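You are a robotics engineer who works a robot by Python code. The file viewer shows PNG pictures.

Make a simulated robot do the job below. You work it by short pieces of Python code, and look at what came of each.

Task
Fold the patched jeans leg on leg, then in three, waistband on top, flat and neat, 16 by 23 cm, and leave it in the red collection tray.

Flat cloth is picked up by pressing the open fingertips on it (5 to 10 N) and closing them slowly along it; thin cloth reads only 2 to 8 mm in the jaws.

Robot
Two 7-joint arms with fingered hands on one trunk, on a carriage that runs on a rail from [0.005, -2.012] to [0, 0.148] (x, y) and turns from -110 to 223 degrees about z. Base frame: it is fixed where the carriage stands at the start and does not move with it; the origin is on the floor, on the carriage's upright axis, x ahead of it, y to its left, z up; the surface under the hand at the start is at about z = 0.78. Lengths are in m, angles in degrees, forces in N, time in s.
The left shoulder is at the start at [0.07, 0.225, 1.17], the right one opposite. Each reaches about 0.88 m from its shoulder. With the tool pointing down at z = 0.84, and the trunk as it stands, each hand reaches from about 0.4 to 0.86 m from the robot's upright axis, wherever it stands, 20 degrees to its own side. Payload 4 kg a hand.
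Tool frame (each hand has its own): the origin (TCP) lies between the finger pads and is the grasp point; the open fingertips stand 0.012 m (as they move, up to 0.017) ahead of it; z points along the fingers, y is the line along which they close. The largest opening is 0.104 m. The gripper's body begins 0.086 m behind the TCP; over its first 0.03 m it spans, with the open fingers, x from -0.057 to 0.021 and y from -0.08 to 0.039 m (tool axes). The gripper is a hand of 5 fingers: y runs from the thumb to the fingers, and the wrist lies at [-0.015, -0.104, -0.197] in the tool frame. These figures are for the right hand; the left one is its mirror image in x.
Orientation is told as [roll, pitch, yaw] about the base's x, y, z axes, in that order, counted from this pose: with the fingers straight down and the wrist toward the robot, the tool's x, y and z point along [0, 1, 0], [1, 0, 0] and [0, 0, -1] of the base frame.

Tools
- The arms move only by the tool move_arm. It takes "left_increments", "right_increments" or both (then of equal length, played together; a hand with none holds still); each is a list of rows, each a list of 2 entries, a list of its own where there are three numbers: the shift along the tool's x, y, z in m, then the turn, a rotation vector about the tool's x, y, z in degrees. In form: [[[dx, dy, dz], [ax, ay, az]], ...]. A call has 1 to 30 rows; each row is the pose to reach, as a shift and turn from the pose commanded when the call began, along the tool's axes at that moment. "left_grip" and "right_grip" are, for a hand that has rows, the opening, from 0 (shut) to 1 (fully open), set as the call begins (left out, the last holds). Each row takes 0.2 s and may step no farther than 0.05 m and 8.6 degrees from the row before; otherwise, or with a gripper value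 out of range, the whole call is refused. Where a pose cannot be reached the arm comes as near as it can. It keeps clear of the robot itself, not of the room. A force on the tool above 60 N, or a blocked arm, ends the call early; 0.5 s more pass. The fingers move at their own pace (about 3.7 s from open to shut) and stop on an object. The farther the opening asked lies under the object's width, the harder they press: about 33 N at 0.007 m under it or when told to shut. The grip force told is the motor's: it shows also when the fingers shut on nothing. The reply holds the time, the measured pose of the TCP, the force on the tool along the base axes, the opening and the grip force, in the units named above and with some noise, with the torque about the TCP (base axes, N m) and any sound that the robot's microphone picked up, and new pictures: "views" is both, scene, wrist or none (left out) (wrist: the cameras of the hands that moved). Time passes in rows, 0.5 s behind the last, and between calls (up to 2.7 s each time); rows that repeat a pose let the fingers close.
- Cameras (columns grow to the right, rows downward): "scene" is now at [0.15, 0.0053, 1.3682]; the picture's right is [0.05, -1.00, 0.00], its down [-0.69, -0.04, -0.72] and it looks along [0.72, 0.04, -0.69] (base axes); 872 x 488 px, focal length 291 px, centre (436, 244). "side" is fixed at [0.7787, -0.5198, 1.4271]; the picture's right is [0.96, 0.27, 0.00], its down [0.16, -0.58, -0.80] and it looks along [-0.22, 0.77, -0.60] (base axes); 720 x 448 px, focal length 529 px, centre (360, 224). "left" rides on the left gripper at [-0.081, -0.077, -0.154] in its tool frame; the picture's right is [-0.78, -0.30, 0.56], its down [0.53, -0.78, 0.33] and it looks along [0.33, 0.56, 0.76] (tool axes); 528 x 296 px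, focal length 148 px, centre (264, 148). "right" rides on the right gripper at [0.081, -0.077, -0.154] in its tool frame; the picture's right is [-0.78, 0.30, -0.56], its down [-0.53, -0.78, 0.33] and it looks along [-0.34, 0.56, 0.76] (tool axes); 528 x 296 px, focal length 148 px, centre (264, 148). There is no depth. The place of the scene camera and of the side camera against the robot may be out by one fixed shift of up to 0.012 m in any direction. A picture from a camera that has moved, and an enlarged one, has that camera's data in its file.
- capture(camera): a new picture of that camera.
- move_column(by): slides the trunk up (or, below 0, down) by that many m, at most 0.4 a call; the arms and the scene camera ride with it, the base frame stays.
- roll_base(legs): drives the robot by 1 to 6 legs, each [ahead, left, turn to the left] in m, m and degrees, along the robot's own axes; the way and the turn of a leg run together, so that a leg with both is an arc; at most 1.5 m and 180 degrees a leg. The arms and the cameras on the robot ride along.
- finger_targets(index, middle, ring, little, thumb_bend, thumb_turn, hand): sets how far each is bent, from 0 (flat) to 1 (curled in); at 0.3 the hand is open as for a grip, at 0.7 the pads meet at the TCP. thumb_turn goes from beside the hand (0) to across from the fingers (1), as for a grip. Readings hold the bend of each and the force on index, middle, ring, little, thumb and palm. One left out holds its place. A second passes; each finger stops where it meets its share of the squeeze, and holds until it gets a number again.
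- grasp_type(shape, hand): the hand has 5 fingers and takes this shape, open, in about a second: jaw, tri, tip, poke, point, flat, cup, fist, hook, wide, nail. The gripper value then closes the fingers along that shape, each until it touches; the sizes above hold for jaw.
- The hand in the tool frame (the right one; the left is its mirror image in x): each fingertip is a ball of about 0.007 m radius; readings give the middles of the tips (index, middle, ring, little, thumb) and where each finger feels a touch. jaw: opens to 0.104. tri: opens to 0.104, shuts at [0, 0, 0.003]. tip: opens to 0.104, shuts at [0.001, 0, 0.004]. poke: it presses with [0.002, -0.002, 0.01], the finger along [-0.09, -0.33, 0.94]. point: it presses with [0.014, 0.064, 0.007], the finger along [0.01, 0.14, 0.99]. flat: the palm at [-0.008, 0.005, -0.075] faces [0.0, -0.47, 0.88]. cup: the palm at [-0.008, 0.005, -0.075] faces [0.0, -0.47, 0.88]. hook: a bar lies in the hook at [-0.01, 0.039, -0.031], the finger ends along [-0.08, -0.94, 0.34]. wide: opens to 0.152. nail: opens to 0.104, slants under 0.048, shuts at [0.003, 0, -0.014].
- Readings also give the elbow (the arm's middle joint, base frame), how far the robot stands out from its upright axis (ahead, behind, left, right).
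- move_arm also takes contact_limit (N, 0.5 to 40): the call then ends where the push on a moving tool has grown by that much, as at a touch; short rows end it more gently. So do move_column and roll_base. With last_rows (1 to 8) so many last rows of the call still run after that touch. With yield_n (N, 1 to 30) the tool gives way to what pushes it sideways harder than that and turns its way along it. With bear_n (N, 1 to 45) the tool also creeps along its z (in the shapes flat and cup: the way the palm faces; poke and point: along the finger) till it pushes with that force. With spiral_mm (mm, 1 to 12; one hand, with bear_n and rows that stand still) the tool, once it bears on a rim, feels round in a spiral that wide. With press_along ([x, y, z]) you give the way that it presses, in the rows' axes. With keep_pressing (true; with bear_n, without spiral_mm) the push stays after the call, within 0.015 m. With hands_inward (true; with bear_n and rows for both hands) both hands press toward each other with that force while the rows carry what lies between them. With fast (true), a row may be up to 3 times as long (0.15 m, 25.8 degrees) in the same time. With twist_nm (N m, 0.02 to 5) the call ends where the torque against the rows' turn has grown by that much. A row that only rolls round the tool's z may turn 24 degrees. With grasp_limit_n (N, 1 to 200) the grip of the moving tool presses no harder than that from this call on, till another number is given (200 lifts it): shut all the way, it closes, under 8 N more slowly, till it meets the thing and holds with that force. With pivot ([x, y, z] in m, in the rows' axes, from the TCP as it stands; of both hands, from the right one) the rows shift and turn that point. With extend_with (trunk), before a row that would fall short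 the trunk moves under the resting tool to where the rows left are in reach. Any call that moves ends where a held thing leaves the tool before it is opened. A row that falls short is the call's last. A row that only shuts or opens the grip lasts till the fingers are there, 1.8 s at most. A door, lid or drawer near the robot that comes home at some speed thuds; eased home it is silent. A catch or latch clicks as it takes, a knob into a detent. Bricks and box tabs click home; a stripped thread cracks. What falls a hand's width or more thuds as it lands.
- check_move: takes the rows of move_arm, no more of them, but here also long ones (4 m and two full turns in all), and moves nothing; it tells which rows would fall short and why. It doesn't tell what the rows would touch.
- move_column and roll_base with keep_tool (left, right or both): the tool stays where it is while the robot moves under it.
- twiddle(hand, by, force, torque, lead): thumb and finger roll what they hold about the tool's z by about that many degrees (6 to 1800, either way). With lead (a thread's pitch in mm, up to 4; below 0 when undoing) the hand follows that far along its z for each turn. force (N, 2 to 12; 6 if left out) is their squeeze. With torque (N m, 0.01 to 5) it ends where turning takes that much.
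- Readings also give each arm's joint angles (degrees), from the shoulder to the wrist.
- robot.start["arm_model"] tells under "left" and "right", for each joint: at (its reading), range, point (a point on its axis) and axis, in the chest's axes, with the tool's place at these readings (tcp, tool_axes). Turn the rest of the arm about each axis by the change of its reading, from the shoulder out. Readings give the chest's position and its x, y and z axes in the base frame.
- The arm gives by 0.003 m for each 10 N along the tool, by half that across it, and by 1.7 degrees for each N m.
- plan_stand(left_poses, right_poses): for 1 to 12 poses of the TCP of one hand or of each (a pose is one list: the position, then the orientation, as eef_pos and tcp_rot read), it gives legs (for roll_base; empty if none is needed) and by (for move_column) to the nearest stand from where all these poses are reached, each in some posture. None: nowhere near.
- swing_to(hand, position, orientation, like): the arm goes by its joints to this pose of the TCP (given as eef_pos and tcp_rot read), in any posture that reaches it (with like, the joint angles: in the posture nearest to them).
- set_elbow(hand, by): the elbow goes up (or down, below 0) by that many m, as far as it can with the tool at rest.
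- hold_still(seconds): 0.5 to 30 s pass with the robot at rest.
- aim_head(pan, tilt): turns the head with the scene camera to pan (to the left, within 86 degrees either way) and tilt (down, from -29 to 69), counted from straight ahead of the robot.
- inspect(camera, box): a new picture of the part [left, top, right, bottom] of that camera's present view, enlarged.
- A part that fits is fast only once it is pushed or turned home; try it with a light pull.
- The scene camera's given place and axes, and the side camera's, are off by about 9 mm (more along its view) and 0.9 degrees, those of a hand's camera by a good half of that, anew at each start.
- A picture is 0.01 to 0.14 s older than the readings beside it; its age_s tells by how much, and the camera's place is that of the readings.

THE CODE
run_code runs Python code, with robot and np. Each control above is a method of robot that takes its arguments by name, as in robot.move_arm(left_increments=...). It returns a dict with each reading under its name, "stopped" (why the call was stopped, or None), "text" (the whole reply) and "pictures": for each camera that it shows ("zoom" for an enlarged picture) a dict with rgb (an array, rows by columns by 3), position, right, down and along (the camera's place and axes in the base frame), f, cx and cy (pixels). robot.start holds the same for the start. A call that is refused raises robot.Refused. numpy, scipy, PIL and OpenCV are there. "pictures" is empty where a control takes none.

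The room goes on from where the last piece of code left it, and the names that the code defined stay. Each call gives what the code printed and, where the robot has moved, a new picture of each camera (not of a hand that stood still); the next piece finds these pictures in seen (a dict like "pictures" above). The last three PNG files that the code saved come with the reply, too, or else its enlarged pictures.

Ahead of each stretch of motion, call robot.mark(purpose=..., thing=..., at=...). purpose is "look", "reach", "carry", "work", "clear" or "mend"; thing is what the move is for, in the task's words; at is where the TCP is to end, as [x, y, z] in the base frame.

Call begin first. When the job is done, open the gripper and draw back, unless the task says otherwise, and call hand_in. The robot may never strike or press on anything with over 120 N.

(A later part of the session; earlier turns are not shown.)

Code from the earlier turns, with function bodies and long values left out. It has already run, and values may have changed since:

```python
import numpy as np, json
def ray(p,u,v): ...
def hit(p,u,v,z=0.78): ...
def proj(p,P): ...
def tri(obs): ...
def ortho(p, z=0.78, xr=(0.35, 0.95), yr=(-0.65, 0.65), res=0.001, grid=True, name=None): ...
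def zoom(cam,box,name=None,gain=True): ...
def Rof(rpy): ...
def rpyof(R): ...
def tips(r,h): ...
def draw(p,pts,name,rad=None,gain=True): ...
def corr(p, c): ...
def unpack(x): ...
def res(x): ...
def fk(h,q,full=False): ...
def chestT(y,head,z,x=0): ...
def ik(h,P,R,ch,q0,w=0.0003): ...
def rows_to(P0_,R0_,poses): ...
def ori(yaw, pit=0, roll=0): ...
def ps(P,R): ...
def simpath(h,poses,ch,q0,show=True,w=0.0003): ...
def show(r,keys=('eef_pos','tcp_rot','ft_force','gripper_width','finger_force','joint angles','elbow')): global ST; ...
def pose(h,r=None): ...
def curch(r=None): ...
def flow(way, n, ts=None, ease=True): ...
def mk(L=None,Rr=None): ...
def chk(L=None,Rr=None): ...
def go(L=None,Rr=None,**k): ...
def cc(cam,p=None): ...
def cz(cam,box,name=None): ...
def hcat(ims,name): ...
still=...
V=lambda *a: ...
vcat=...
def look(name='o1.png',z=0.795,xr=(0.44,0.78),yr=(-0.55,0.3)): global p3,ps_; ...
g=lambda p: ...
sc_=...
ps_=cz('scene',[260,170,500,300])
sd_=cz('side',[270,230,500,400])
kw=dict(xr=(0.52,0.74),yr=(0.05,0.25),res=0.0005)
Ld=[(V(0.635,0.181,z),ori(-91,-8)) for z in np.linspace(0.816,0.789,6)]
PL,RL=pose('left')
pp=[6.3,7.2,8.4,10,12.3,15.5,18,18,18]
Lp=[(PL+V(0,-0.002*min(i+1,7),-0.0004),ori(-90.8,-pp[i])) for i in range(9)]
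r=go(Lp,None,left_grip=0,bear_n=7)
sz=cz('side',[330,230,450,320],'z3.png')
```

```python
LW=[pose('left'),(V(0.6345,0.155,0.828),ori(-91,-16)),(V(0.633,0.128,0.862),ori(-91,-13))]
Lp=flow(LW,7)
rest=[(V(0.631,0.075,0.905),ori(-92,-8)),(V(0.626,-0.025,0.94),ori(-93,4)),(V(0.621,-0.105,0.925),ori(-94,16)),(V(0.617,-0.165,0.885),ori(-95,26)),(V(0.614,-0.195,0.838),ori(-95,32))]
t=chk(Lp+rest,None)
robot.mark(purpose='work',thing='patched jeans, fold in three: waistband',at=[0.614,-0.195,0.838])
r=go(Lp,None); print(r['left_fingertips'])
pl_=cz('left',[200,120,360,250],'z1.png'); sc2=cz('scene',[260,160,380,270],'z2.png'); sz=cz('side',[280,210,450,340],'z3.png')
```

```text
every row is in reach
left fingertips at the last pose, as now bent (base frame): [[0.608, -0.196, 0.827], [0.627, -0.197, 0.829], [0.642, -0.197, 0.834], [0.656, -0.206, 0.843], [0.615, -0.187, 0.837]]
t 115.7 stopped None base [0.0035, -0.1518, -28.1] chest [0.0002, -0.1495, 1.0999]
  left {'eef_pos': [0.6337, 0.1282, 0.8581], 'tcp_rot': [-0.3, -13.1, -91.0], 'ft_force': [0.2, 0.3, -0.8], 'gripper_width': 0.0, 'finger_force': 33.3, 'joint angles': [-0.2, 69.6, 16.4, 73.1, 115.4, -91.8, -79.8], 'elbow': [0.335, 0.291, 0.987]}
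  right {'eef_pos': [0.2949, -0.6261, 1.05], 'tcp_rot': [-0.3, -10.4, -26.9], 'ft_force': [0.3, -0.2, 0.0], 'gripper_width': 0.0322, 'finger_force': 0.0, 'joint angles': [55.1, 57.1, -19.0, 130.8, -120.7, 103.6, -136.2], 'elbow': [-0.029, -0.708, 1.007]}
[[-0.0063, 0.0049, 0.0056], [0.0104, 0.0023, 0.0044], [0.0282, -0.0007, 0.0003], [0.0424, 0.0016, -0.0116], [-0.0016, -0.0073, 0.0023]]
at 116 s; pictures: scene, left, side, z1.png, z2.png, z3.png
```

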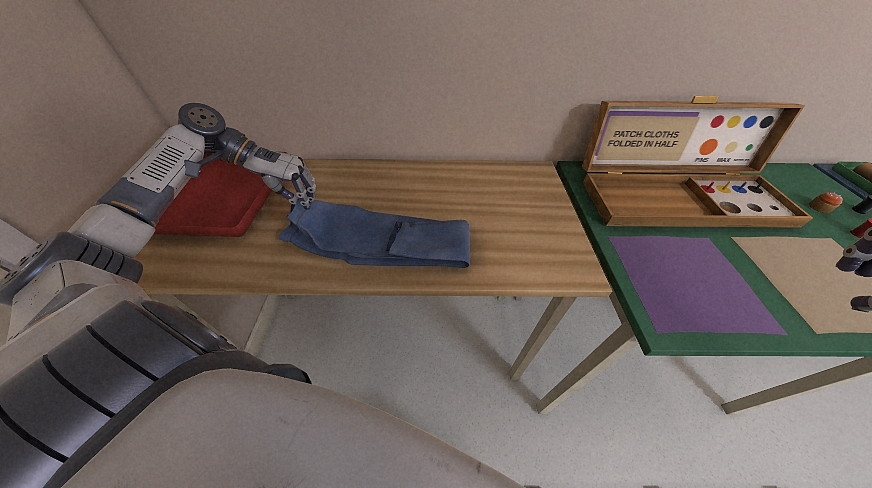

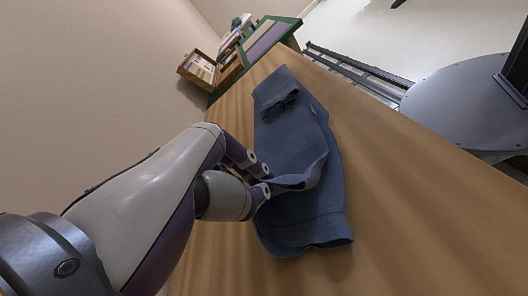

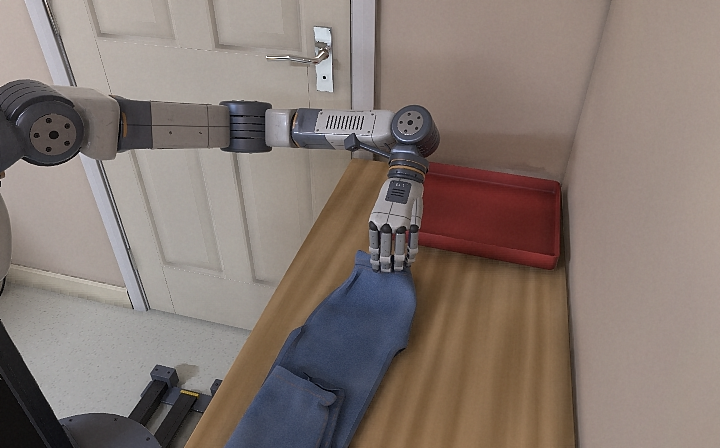

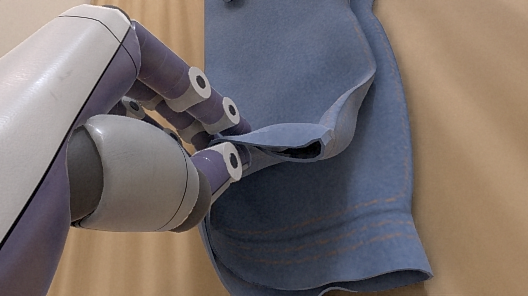

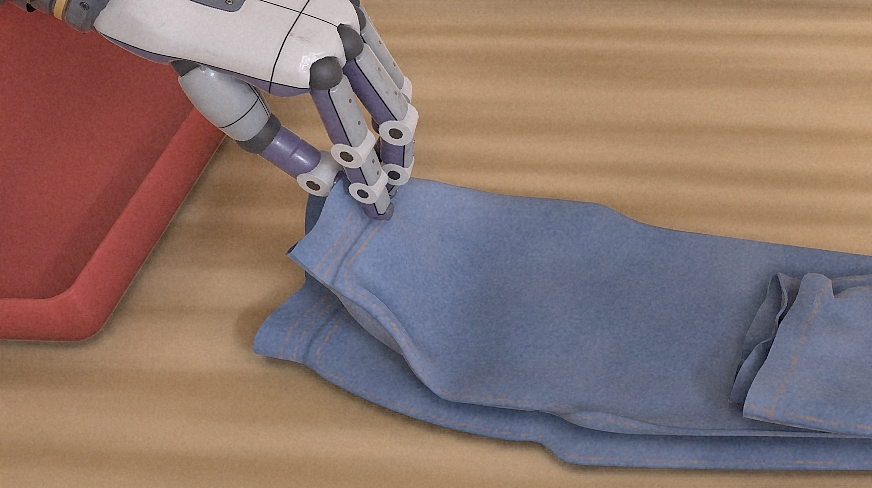

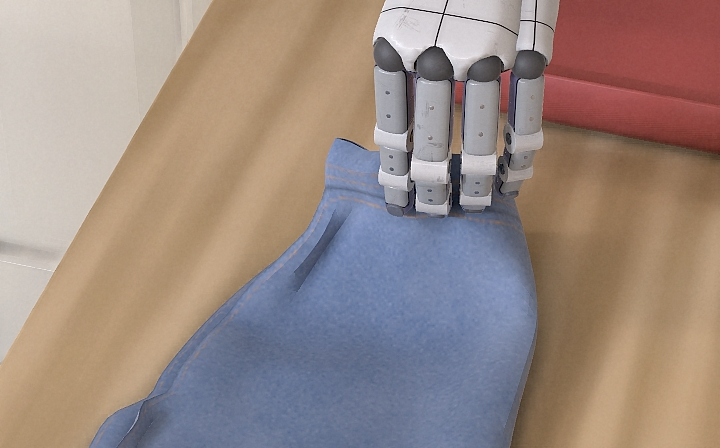

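```python
robot.mark(purpose='mend',thing='patched jeans, waistband',at=[0.635,0.168,0.806])
LW=[pose('left'),(V(0.635,0.156,0.832),ori(-91,-16)),(V(0.636,0.168,0.806),ori(-91,-18))]
r=go(flow(LW,7),None)
PL,RL=pose('left')
LW=[(PL,RL),(PL+V(0,0.001,0.002),RL),(V(0.635,0.170,0.818),ori(-91,-10)),(V(0.633,0.168,0.818),ori(-91,-4))]
r=go(flow(LW,12,ts=[0,.2,.6,1],ease=False),None,left_grip=0.70)
pl_=cz('left',[190,110,370,270],'z1.png'); sc2=cz('scene',[250,175,370,265],'z2.png')
ortho(pl_,z=0.783,xr=(0.52,0.74),yr=(0.05,0.25),res=0.0004,name='o1.png')
```

```text
t 117.9 stopped None base [0.0035, -0.1518, -28.1] chest [0.0003, -0.1495, 1.1005]
  left {'eef_pos': [0.6357, 0.1677, 0.8056], 'tcp_rot': [0.0, -17.8, -91.1], 'ft_force': [0.0, -4.3, 1.8], 'gripper_width': 0.0, 'finger_force': 33.1, 'joint angles': [2.4, 66.1, 13.4, 59.3, 116.2, -95.5, -93.2], 'elbow': [0.336, 0.281, 0.968]}
  right {'eef_pos': [0.2949, -0.6262, 1.0499], 'tcp_rot': [-0.3, -10.4, -26.9], 'ft_force': [0.4, -0.4, 0.0], 'gripper_width': 0.0322, 'finger_force': 0.1, 'joint angles': [55.0, 57.2, -19.0, 130.8, -120.8, 103.5, -136.2], 'elbow': [-0.029, -0.708, 1.007]}
t 121.7 stopped None base [0.0035, -0.1518, -28.1] chest [0.0003, -0.1493, 1.1005]
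  left {'eef_pos': [0.633, 0.168, 0.8176], 'tcp_rot': [-0.2, -4.2, -91.0], 'ft_force': [0.6, 0.1, 0.0], 'gripper_width': 0.0722, 'finger_force': 0.0, 'joint angles': [-3.5, 71.0, 14.7, 70.9, 109.5, -90.2, -84.4], 'elbow': [0.331, 0.296, 0.994]}
  right {'eef_pos': [0.295, -0.6259, 1.05], 'tcp_rot': [-0.4, -10.4, -26.9], 'ft_force': [0.3, -0.4, 0.1], 'gripper_width': 0.0322, 'finger_force': 0.0, 'joint angles': [55.0, 57.2, -19.0, 130.8, -120.8, 103.6, -136.2], 'elbow': [-0.029, -0.708, 1.007]}
at 122 s; pictures: scene, left, side, z1.png, z2.png, o1.png
```

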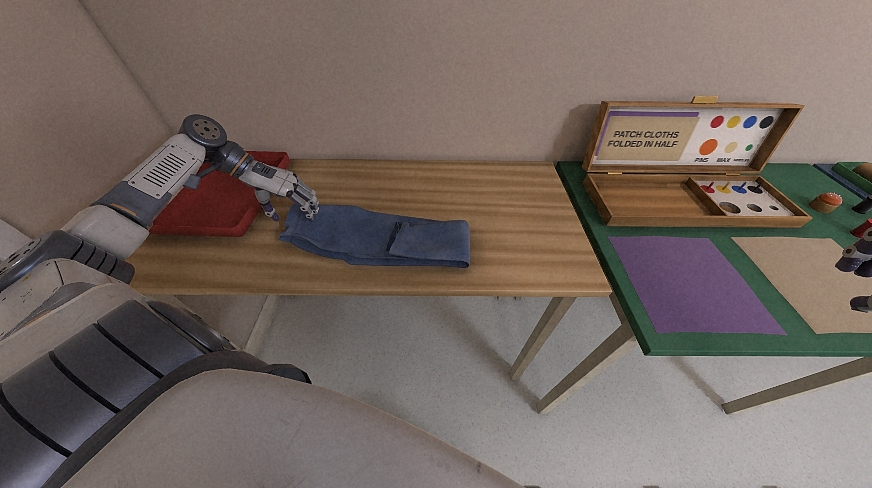

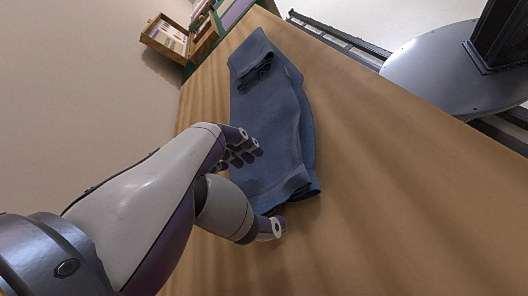

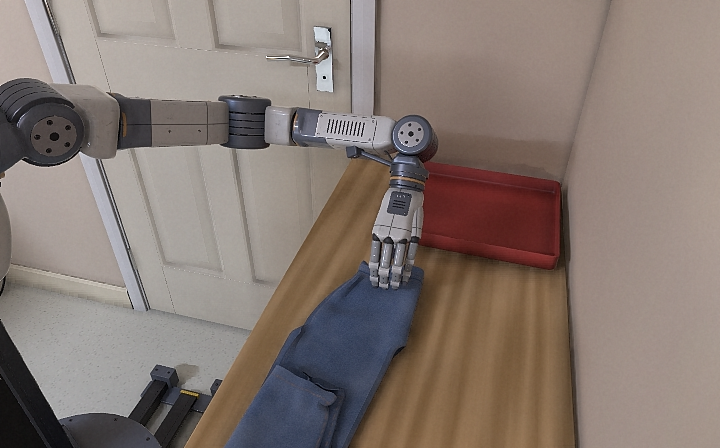

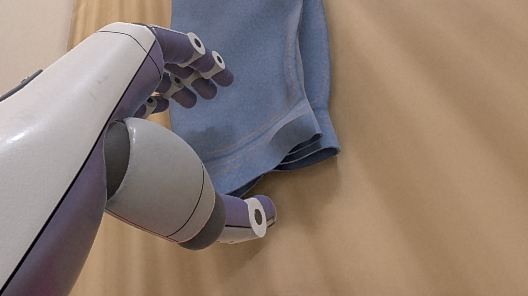

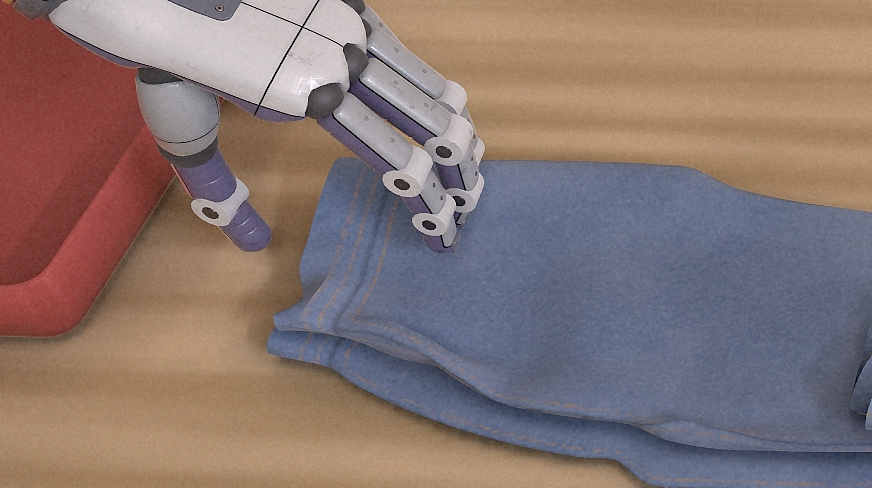

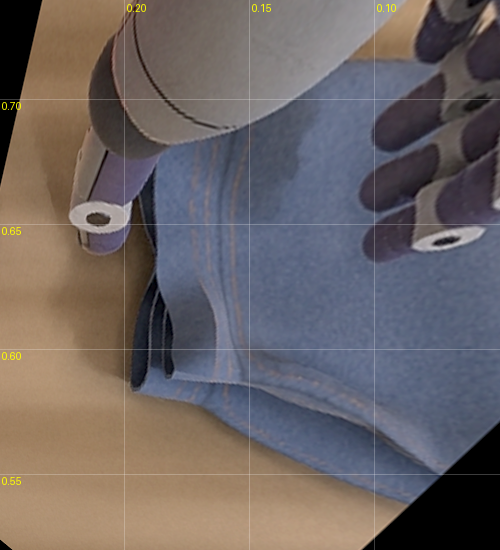

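```python
robot.mark(purpose='mend',thing='patched jeans, waistband',at=[0.633,0.160,0.795])
Ld=[(V(0.633,0.160 if i else 0.163,z),ori(-91,-3.0)) for i,z in enumerate(np.linspace(0.813,0.789,6))]
r=go(Ld,None,contact_limit=5)
r=robot.move_arm(left_increments=still(3),bear_n=9); show(r)
print(r['left_finger forces'],r['left_moment']); print(tips(r,'left').round(4))
pl_=cz('left',[190,110,370,270],'z1.png')
```

```text
t 123.7 stopped stopped in row 6 (left hand): the force on the tool changed by as much as was asked; the commanded pose now lies on the row's line, as far along as the tool got base [0.0035, -0.1518, -28.1] chest [-0.0001, -0.1493, 1.1]
  left {'eef_pos': [0.6331, 0.1596, 0.7943], 'tcp_rot': [0.3, -3.2, -91.0], 'ft_force': [1.1, 0.5, 1.4], 'gripper_width': 0.0738, 'finger_force': 0.0, 'joint angles': [-3.4, 69.9, 11.8, 71.7, 108.4, -86.9, -85.1], 'elbow': [0.329, 0.294, 0.986]}
  right {'eef_pos': [0.2946, -0.6259, 1.0501], 'tcp_rot': [-0.3, -10.4, -26.9], 'ft_force': [0.1, -0.3, -0.1], 'gripper_width': 0.0322, 'finger_force': 0.0, 'joint angles': [55.1, 57.1, -19.0, 130.8, -120.7, 103.6, -136.2], 'elbow': [-0.029, -0.708, 1.007]}
t 124.8 stopped None base [0.0035, -0.1518, -28.1] chest [-0.0008, -0.1498, 1.1001]
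  left {'eef_pos': [0.6334, 0.1597, 0.7934], 'tcp_rot': [0.5, -3.1, -91.0], 'ft_force': [0.4, 0.9, 8.8], 'gripper_width': 0.072, 'finger_force': 0.0, 'joint angles': [-3.2, 69.8, 11.7, 71.5, 108.2, -86.8, -85.3], 'elbow': [0.33, 0.293, 0.985]}
  right {'eef_pos': [0.2939, -0.6264, 1.05], 'tcp_rot': [-0.3, -10.5, -26.9], 'ft_force': [0.2, 0.1, 0.2], 'gripper_width': 0.0322, 'finger_force': 0.1, 'joint angles': [55.0, 57.2, -19.0, 130.8, -120.7, 103.6, -136.2], 'elbow': [-0.029, -0.708, 1.007]}
[0.1, 0.1, 0.0, 0.1, 4.5, 0.0] [0.01, 0.06, -0.02]
[[0.6271 0.1156 0.7929]
 [0.6438 0.1174 0.7919]
 [0.6607 0.1153 0.7963]
 [0.6743 0.1146 0.8098]
 [0.6344 0.2042 0.7885]]
at 125 s; pictures: scene, left, side, z1.png
```

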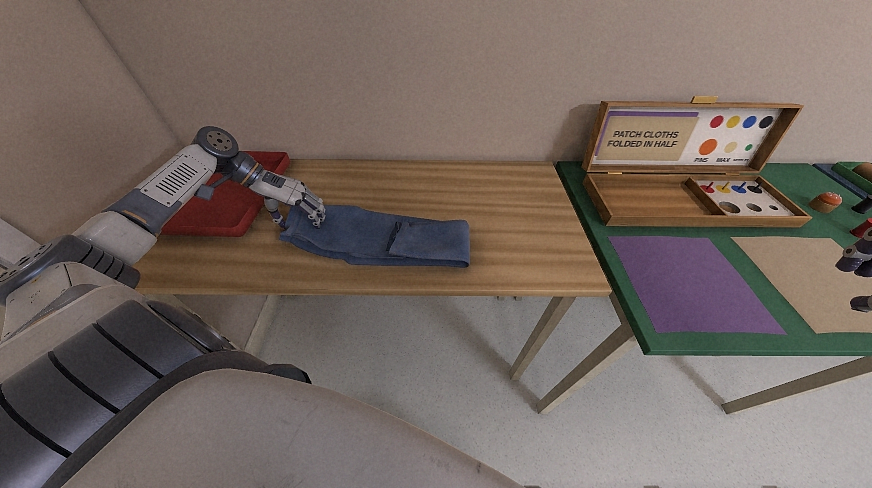

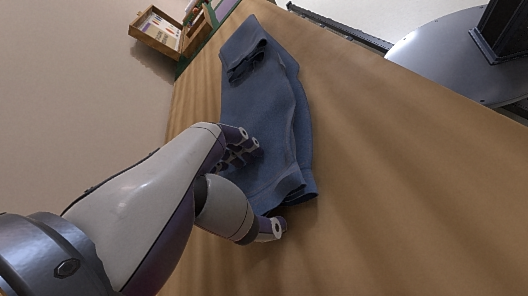

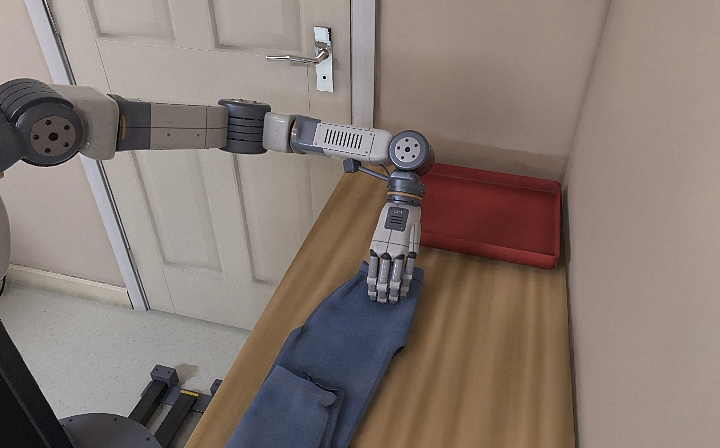

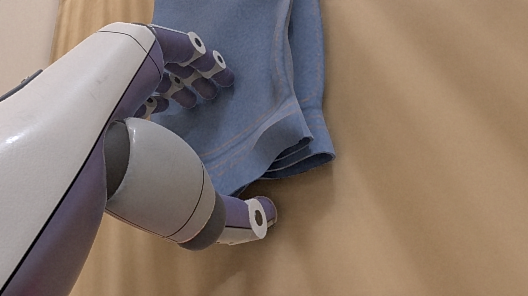

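```python
PL,RL=pose('left')
Lp=[(PL+V(0,-0.002*min(i+1,12),0),ori(-91,-3.1-1.5*min(i,12)/12)) for i in range(14)]
robot.mark(purpose='mend',thing='patched jeans, waistband',at=list(Lp[-1][0]))
r=go(Lp,None,left_grip=0,bear_n=9)
print(r['left_finger forces'],r['left_moment'],r['left_fingertips']); print(tips(r,'left').round(4))
pl_=cz('left',[200,120,360,250],'z1.png'); sc2=cz('scene',[260,175,380,265],'z2.png'); sz=cz('side',[300,230,450,340],'z3.png')
```

```text
t 128.1 stopped None base [0.0035, -0.1518, -28.1] chest [-0.0006, -0.1496, 1.1]
  left {'eef_pos': [0.6328, 0.1355, 0.7929], 'tcp_rot': [-0.2, -4.7, -91.0], 'ft_force': [0.2, -2.4, 5.9], 'gripper_width': 0.0294, 'finger_force': 33.1, 'joint angles': [-0.8, 68.5, 9.6, 73.5, 108.3, -86.1, -82.6], 'elbow': [0.333, 0.288, 0.978]}
  right {'eef_pos': [0.2941, -0.6262, 1.0501], 'tcp_rot': [-0.3, -10.5, -26.9], 'ft_force': [0.6, 0.1, 0.9], 'gripper_width': 0.0322, 'finger_force': 0.0, 'joint angles': [55.1, 57.2, -19.0, 130.8, -120.7, 103.6, -136.2], 'elbow': [-0.029, -0.708, 1.007]}
[0.1, 0.1, 0.1, 0.0, 0.0, 0.1] [-0.25, 0.04, -0.03] [[-0.0061, 0.0208, 0.0029], [0.0109, 0.0154, 0.0019], [0.0288, 0.0161, -0.0008], [0.043, 0.0417, -0.0116], [-0.0011, -0.0158, 0.001]]
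[[0.6263 0.1146 0.7917]
 [0.6434 0.1198 0.7922]
 [0.6613 0.119  0.7949]
 [0.6751 0.0941 0.8077]
 [0.632  0.1512 0.7906]]
at 129 s; pictures: scene, left, side, z1.png, z2.png, z3.png
```

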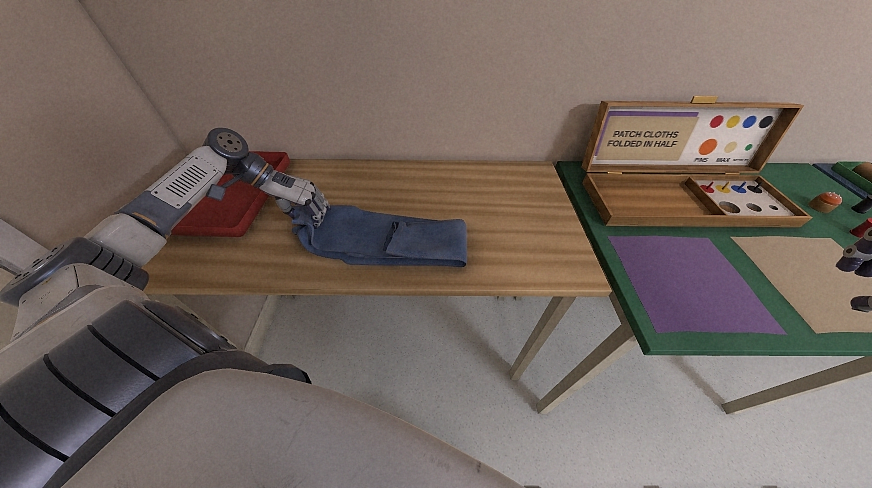

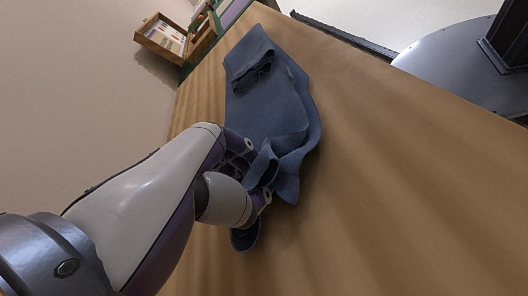

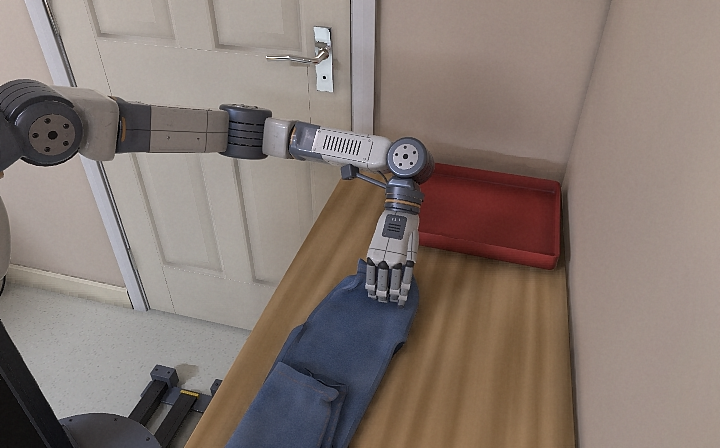

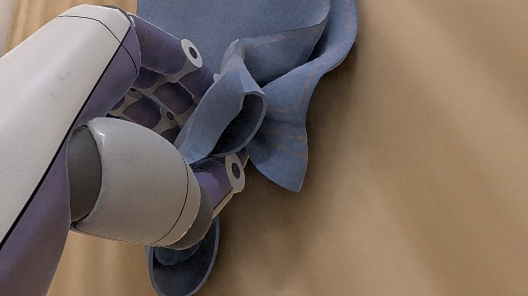

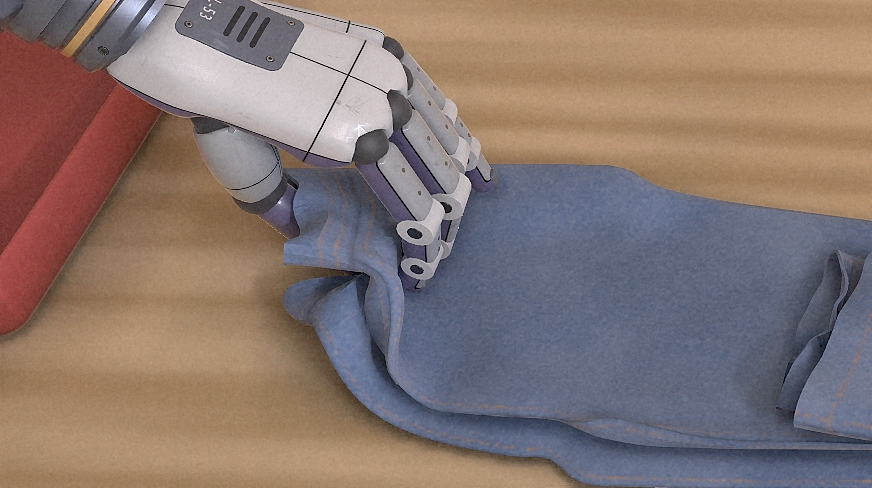

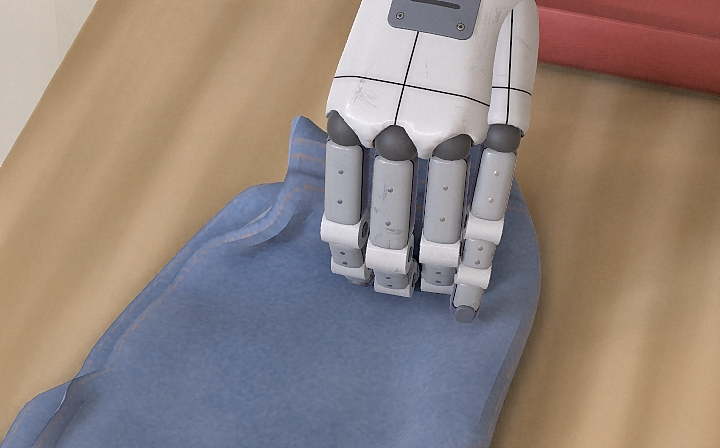

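```python
LW=[pose('left'),(V(0.632,0.122,0.835),ori(-91,-3)),(V(0.630,0.070,0.888),ori(-92,1)),(V(0.626,-0.005,0.918),ori(-93,8))]
Lp=flow(LW,13,ts=[0,.25,.62,1])
rest=[(V(0.622,-0.075,0.908),ori(-94,18)),(V(0.618,-0.125,0.878),ori(-95,28)),(V(0.616,-0.150,0.838),ori(-95,36))]
t=chk(Lp+rest,None)
robot.mark(purpose='work',thing='patched jeans, fold in three: waistband',at=[0.616,-0.15,0.838])
r=go(Lp,None); print(r['left_fingertips'])
pl_=cz('left',[180,80,400,280],'z1.png'); sc2=cz('scene',[290,160,490,290],'z2.png'); sz=cz('side',[220,230,480,448],'z3.png')
```

```text
every row is in reach
left fingertips at the last pose, as now bent (base frame): [[0.61, -0.159, 0.823], [0.628, -0.156, 0.825], [0.644, -0.16, 0.827], [0.657, -0.191, 0.819], [0.614, -0.146, 0.838]]
t 131.7 stopped None base [0.0035, -0.1518, -28.1] chest [0.0004, -0.1494, 1.1]
  left {'eef_pos': [0.6272, -0.0054, 0.9131], 'tcp_rot': [-0.1, 8.2, -92.7], 'ft_force': [0.6, 0.4, -0.8], 'gripper_width': 0.0, 'finger_force': 33.3, 'joint angles': [38.1, 65.5, -16.1, 93.5, 93.8, -96.0, -47.7], 'elbow': [0.405, 0.239, 0.997]}
  right {'eef_pos': [0.2951, -0.626, 1.05], 'tcp_rot': [-0.4, -10.4, -26.9], 'ft_force': [0.1, -0.3, 0.0], 'gripper_width': 0.0322, 'finger_force': 0.0, 'joint angles': [55.1, 57.1, -19.0, 130.8, -120.7, 103.6, -136.2], 'elbow': [-0.029, -0.708, 1.007]}
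[[-0.0056, 0.0096, 0.0053], [0.0105, -0.0011, 0.0032], [0.0281, -0.0001, 0.0007], [0.042, 0.0375, -0.0115], [-0.0079, -0.0073, 0.0008]]
at 132 s; pictures: scene, left, side, z1.png, z2.png, z3.png
```

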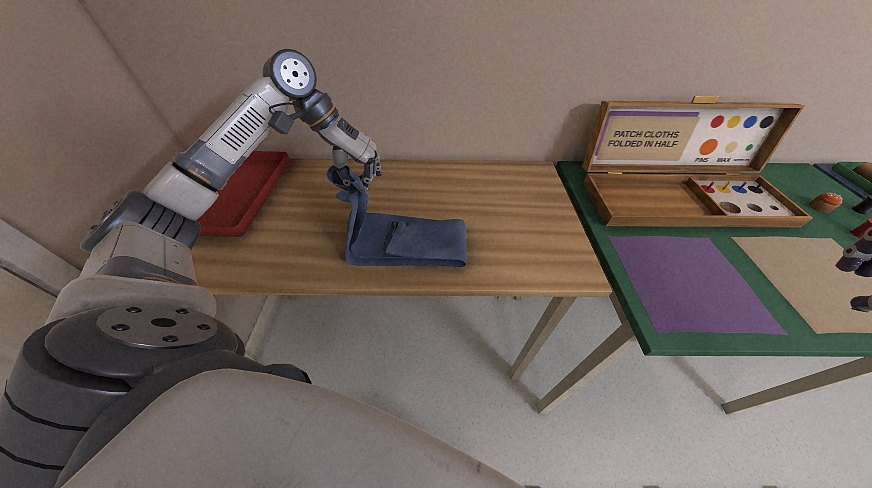

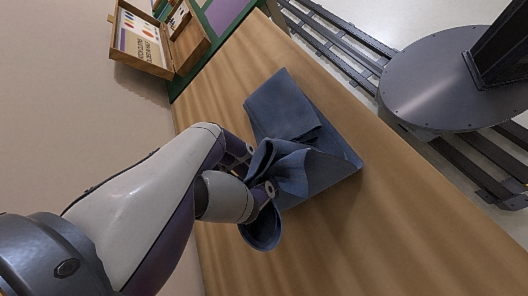

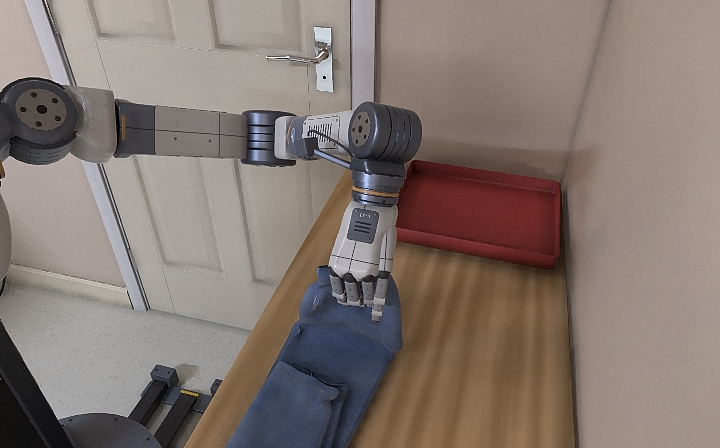

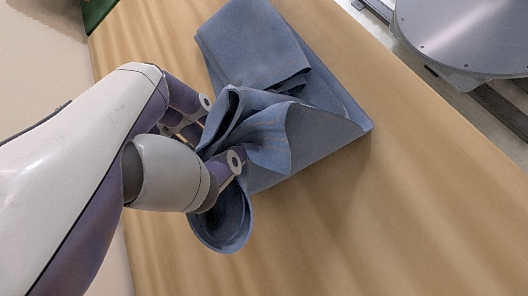

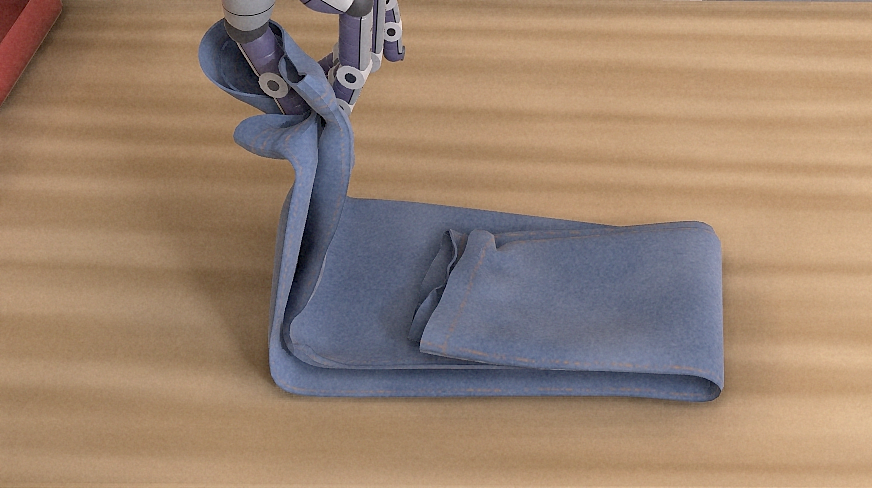

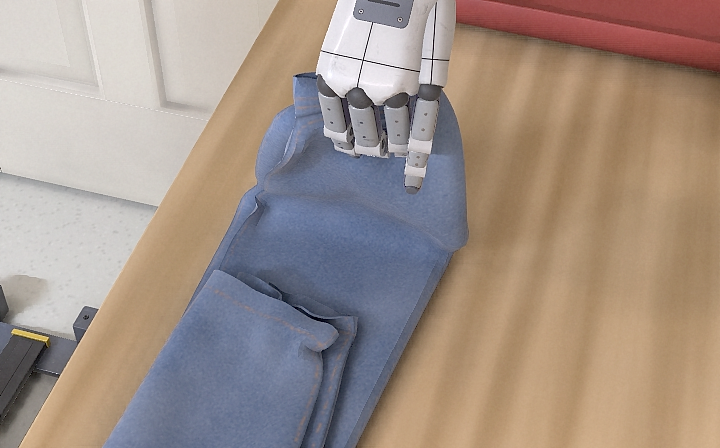

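```python
LW=[pose('left'),(V(0.622,-0.075,0.906),ori(-94,22)),(V(0.618,-0.128,0.876),ori(-95,36)),(V(0.616,-0.153,0.838),ori(-95,46))]
Lp=flow(LW,13,ts=[0,.35,.7,1])
t=chk(Lp,None)
if 'every row is in reach' in t:
    robot.mark(purpose='work',thing='patched jeans, fold in three: waistband',at=[0.616,-0.153,0.838])
    r=go(Lp,None); print(r['left_fingertips'])
    pl_=cz('left',[180,80,400,280],'z1.png'); sc2=cz('scene',[310,170,510,290],'z2.png')
    ps_=cz('scene',[260,130,640,310]); sd_=cz('side',[200,230,560,448])
    vcat([ortho(ps_,z=0.797,xr=(0.46,0.76),yr=(-0.32,0.1),res=0.0006),ortho(sd_,z=0.797,xr=(0.46,0.76),yr=(-0.32,0.1),res=0.0006)],'o1.png')
```

```text
every row is in reach
left fingertips at the last pose, as now bent (base frame): [[0.609, -0.155, 0.828], [0.627, -0.15, 0.836], [0.643, -0.155, 0.838], [0.654, -0.191, 0.819], [0.608, -0.146, 0.843]]
t 134.7 stopped None base [0.0035, -0.1518, -28.1] chest [0.0004, -0.1495, 1.0999]
  left {'eef_pos': [0.6158, -0.1529, 0.8379], 'tcp_rot': [0.3, 46.0, -95.0], 'ft_force': [0.6, 0.3, 0.1], 'gripper_width': 0.0, 'finger_force': 33.3, 'joint angles': [70.8, 38.8, -68.7, 84.0, 69.9, -105.1, -26.6], 'elbow': [0.494, 0.068, 1.016]}
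  right {'eef_pos': [0.2951, -0.6261, 1.05], 'tcp_rot': [-0.3, -10.4, -26.9], 'ft_force': [0.2, -0.4, -0.1], 'gripper_width': 0.0322, 'finger_force': 0.0, 'joint angles': [55.1, 57.1, -19.0, 130.8, -120.7, 103.6, -136.2], 'elbow': [-0.028, -0.708, 1.007]}
[[-0.0063, 0.0101, 0.004], [0.011, -0.0032, 0.0034], [0.0281, -0.0001, 0.0007], [0.042, 0.0375, -0.0115], [-0.0079, -0.0073, 0.0008]]
at 135 s; pictures: scene, left, side, z1.png, z2.png, o1.png
```

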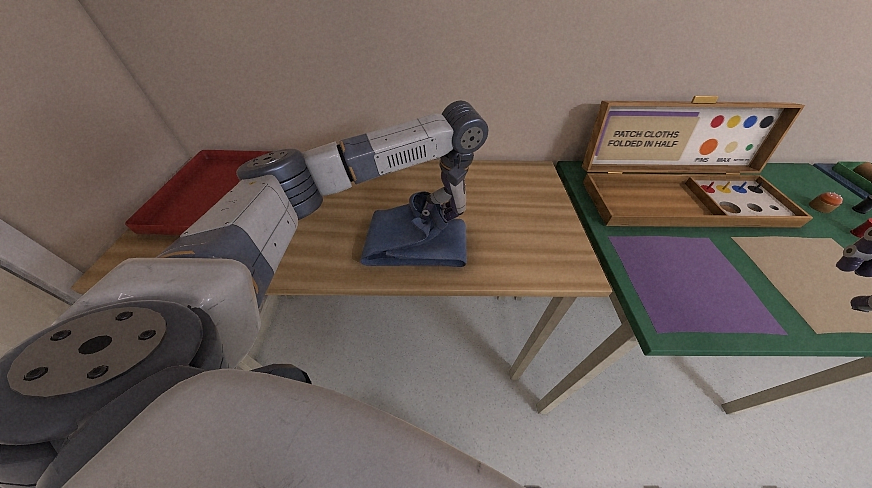

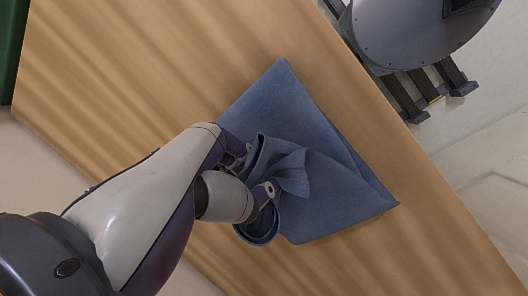

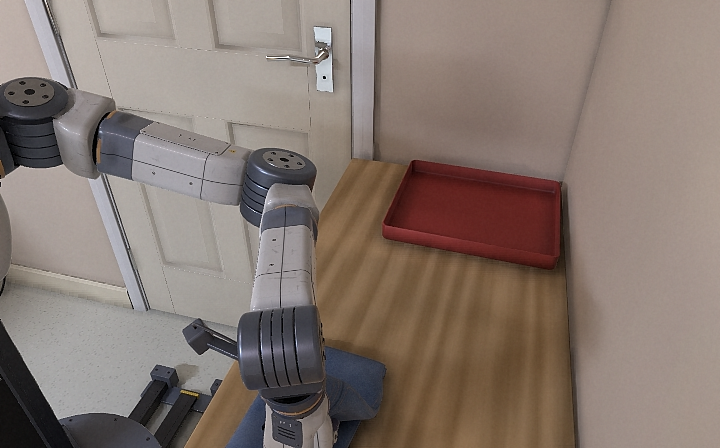

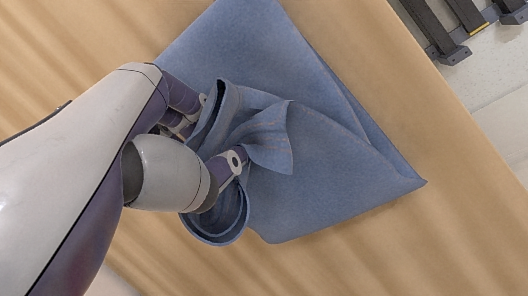

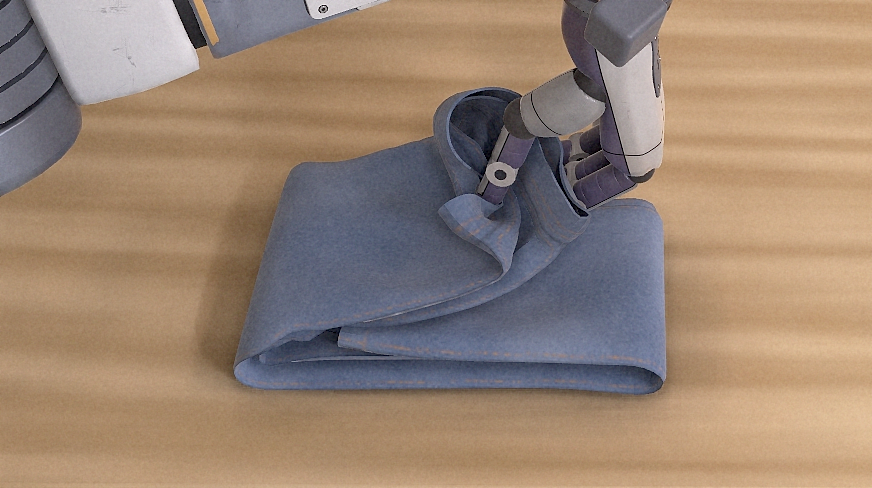

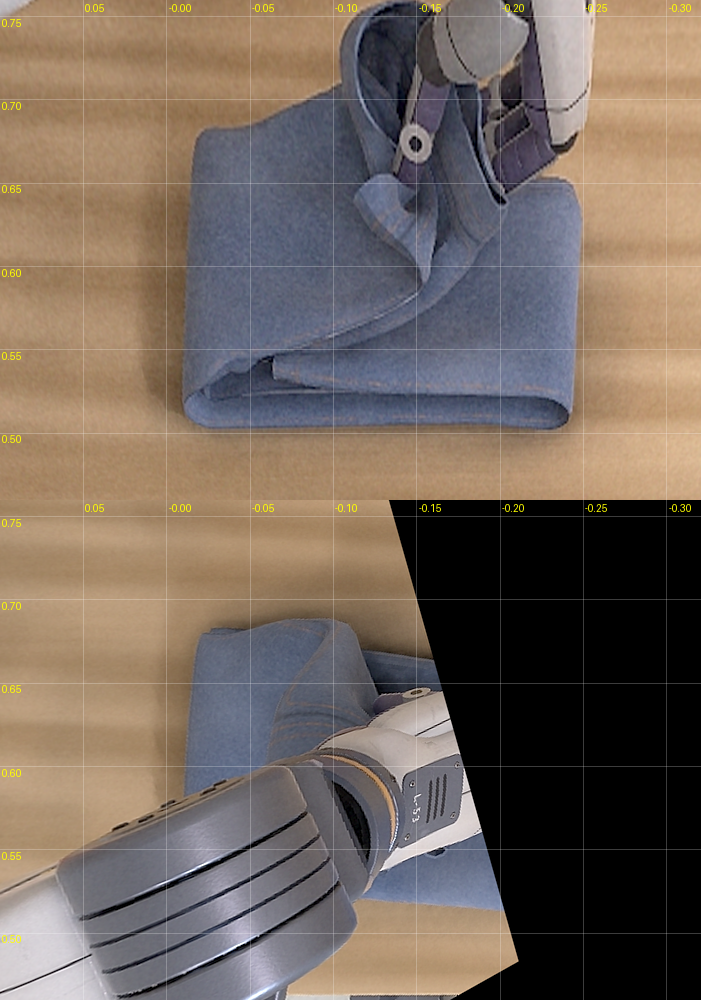

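```python
PL,RL=pose('left')
LW=[(PL,RL),(PL+V(0,-0.006,0.003),RL),(PL+V(0,-0.012,0.009),RL),(PL+V(-0.002,-0.05,0.014),ori(-95,42)),(PL+V(-0.005,-0.10,0.022),ori(-95,32)),(PL+V(-0.005,-0.125,0.07),ori(-93,15))]
Lp=flow(LW,17,ts=[0,0.12,0.26,0.5,0.76,1],ease=False)
t=chk(Lp,None)
if 'every row is in reach' in t:
    robot.mark(purpose='clear',thing='patched jeans',at=list(Lp[-1][0]))
    r=go(Lp,None,left_grip=0.25)
    pl_=cz('left',[220,130,480,296],'z1.png'); sc2=cz('scene',[330,180,500,285],'z2.png'); sz=cz('side',[200,300,440,448],'z3.png')
```

```text
every row is in reach
left fingertips at the last pose, as now bent (base frame): [[0.604, -0.286, 0.902], [0.622, -0.275, 0.906], [0.639, -0.279, 0.908], [0.651, -0.319, 0.91], [0.603, -0.27, 0.909]]
t 138.6 stopped None base [0.0035, -0.1518, -28.1] chest [0.0002, -0.1494, 1.1007]
  left {'eef_pos': [0.6102, -0.2773, 0.9084], 'tcp_rot': [-0.3, 14.9, -93.1], 'ft_force': [0.6, 0.2, 0.0], 'gripper_width': 0.0267, 'finger_force': 0.1, 'joint angles': [73.1, 35.4, -58.4, 82.5, 82.0, -88.8, -23.2], 'elbow': [0.499, 0.048, 1.027]}
  right {'eef_pos': [0.2949, -0.6261, 1.0499], 'tcp_rot': [-0.3, -10.4, -26.9], 'ft_force': [0.2, -0.2, -0.2], 'gripper_width': 0.0322, 'finger_force': 0.1, 'joint angles': [54.9, 57.2, -18.9, 130.8, -120.8, 103.5, -136.2], 'elbow': [-0.029, -0.708, 1.007]}
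at 139 s; pictures: scene, left, side, z1.png, z2.png, z3.png
```

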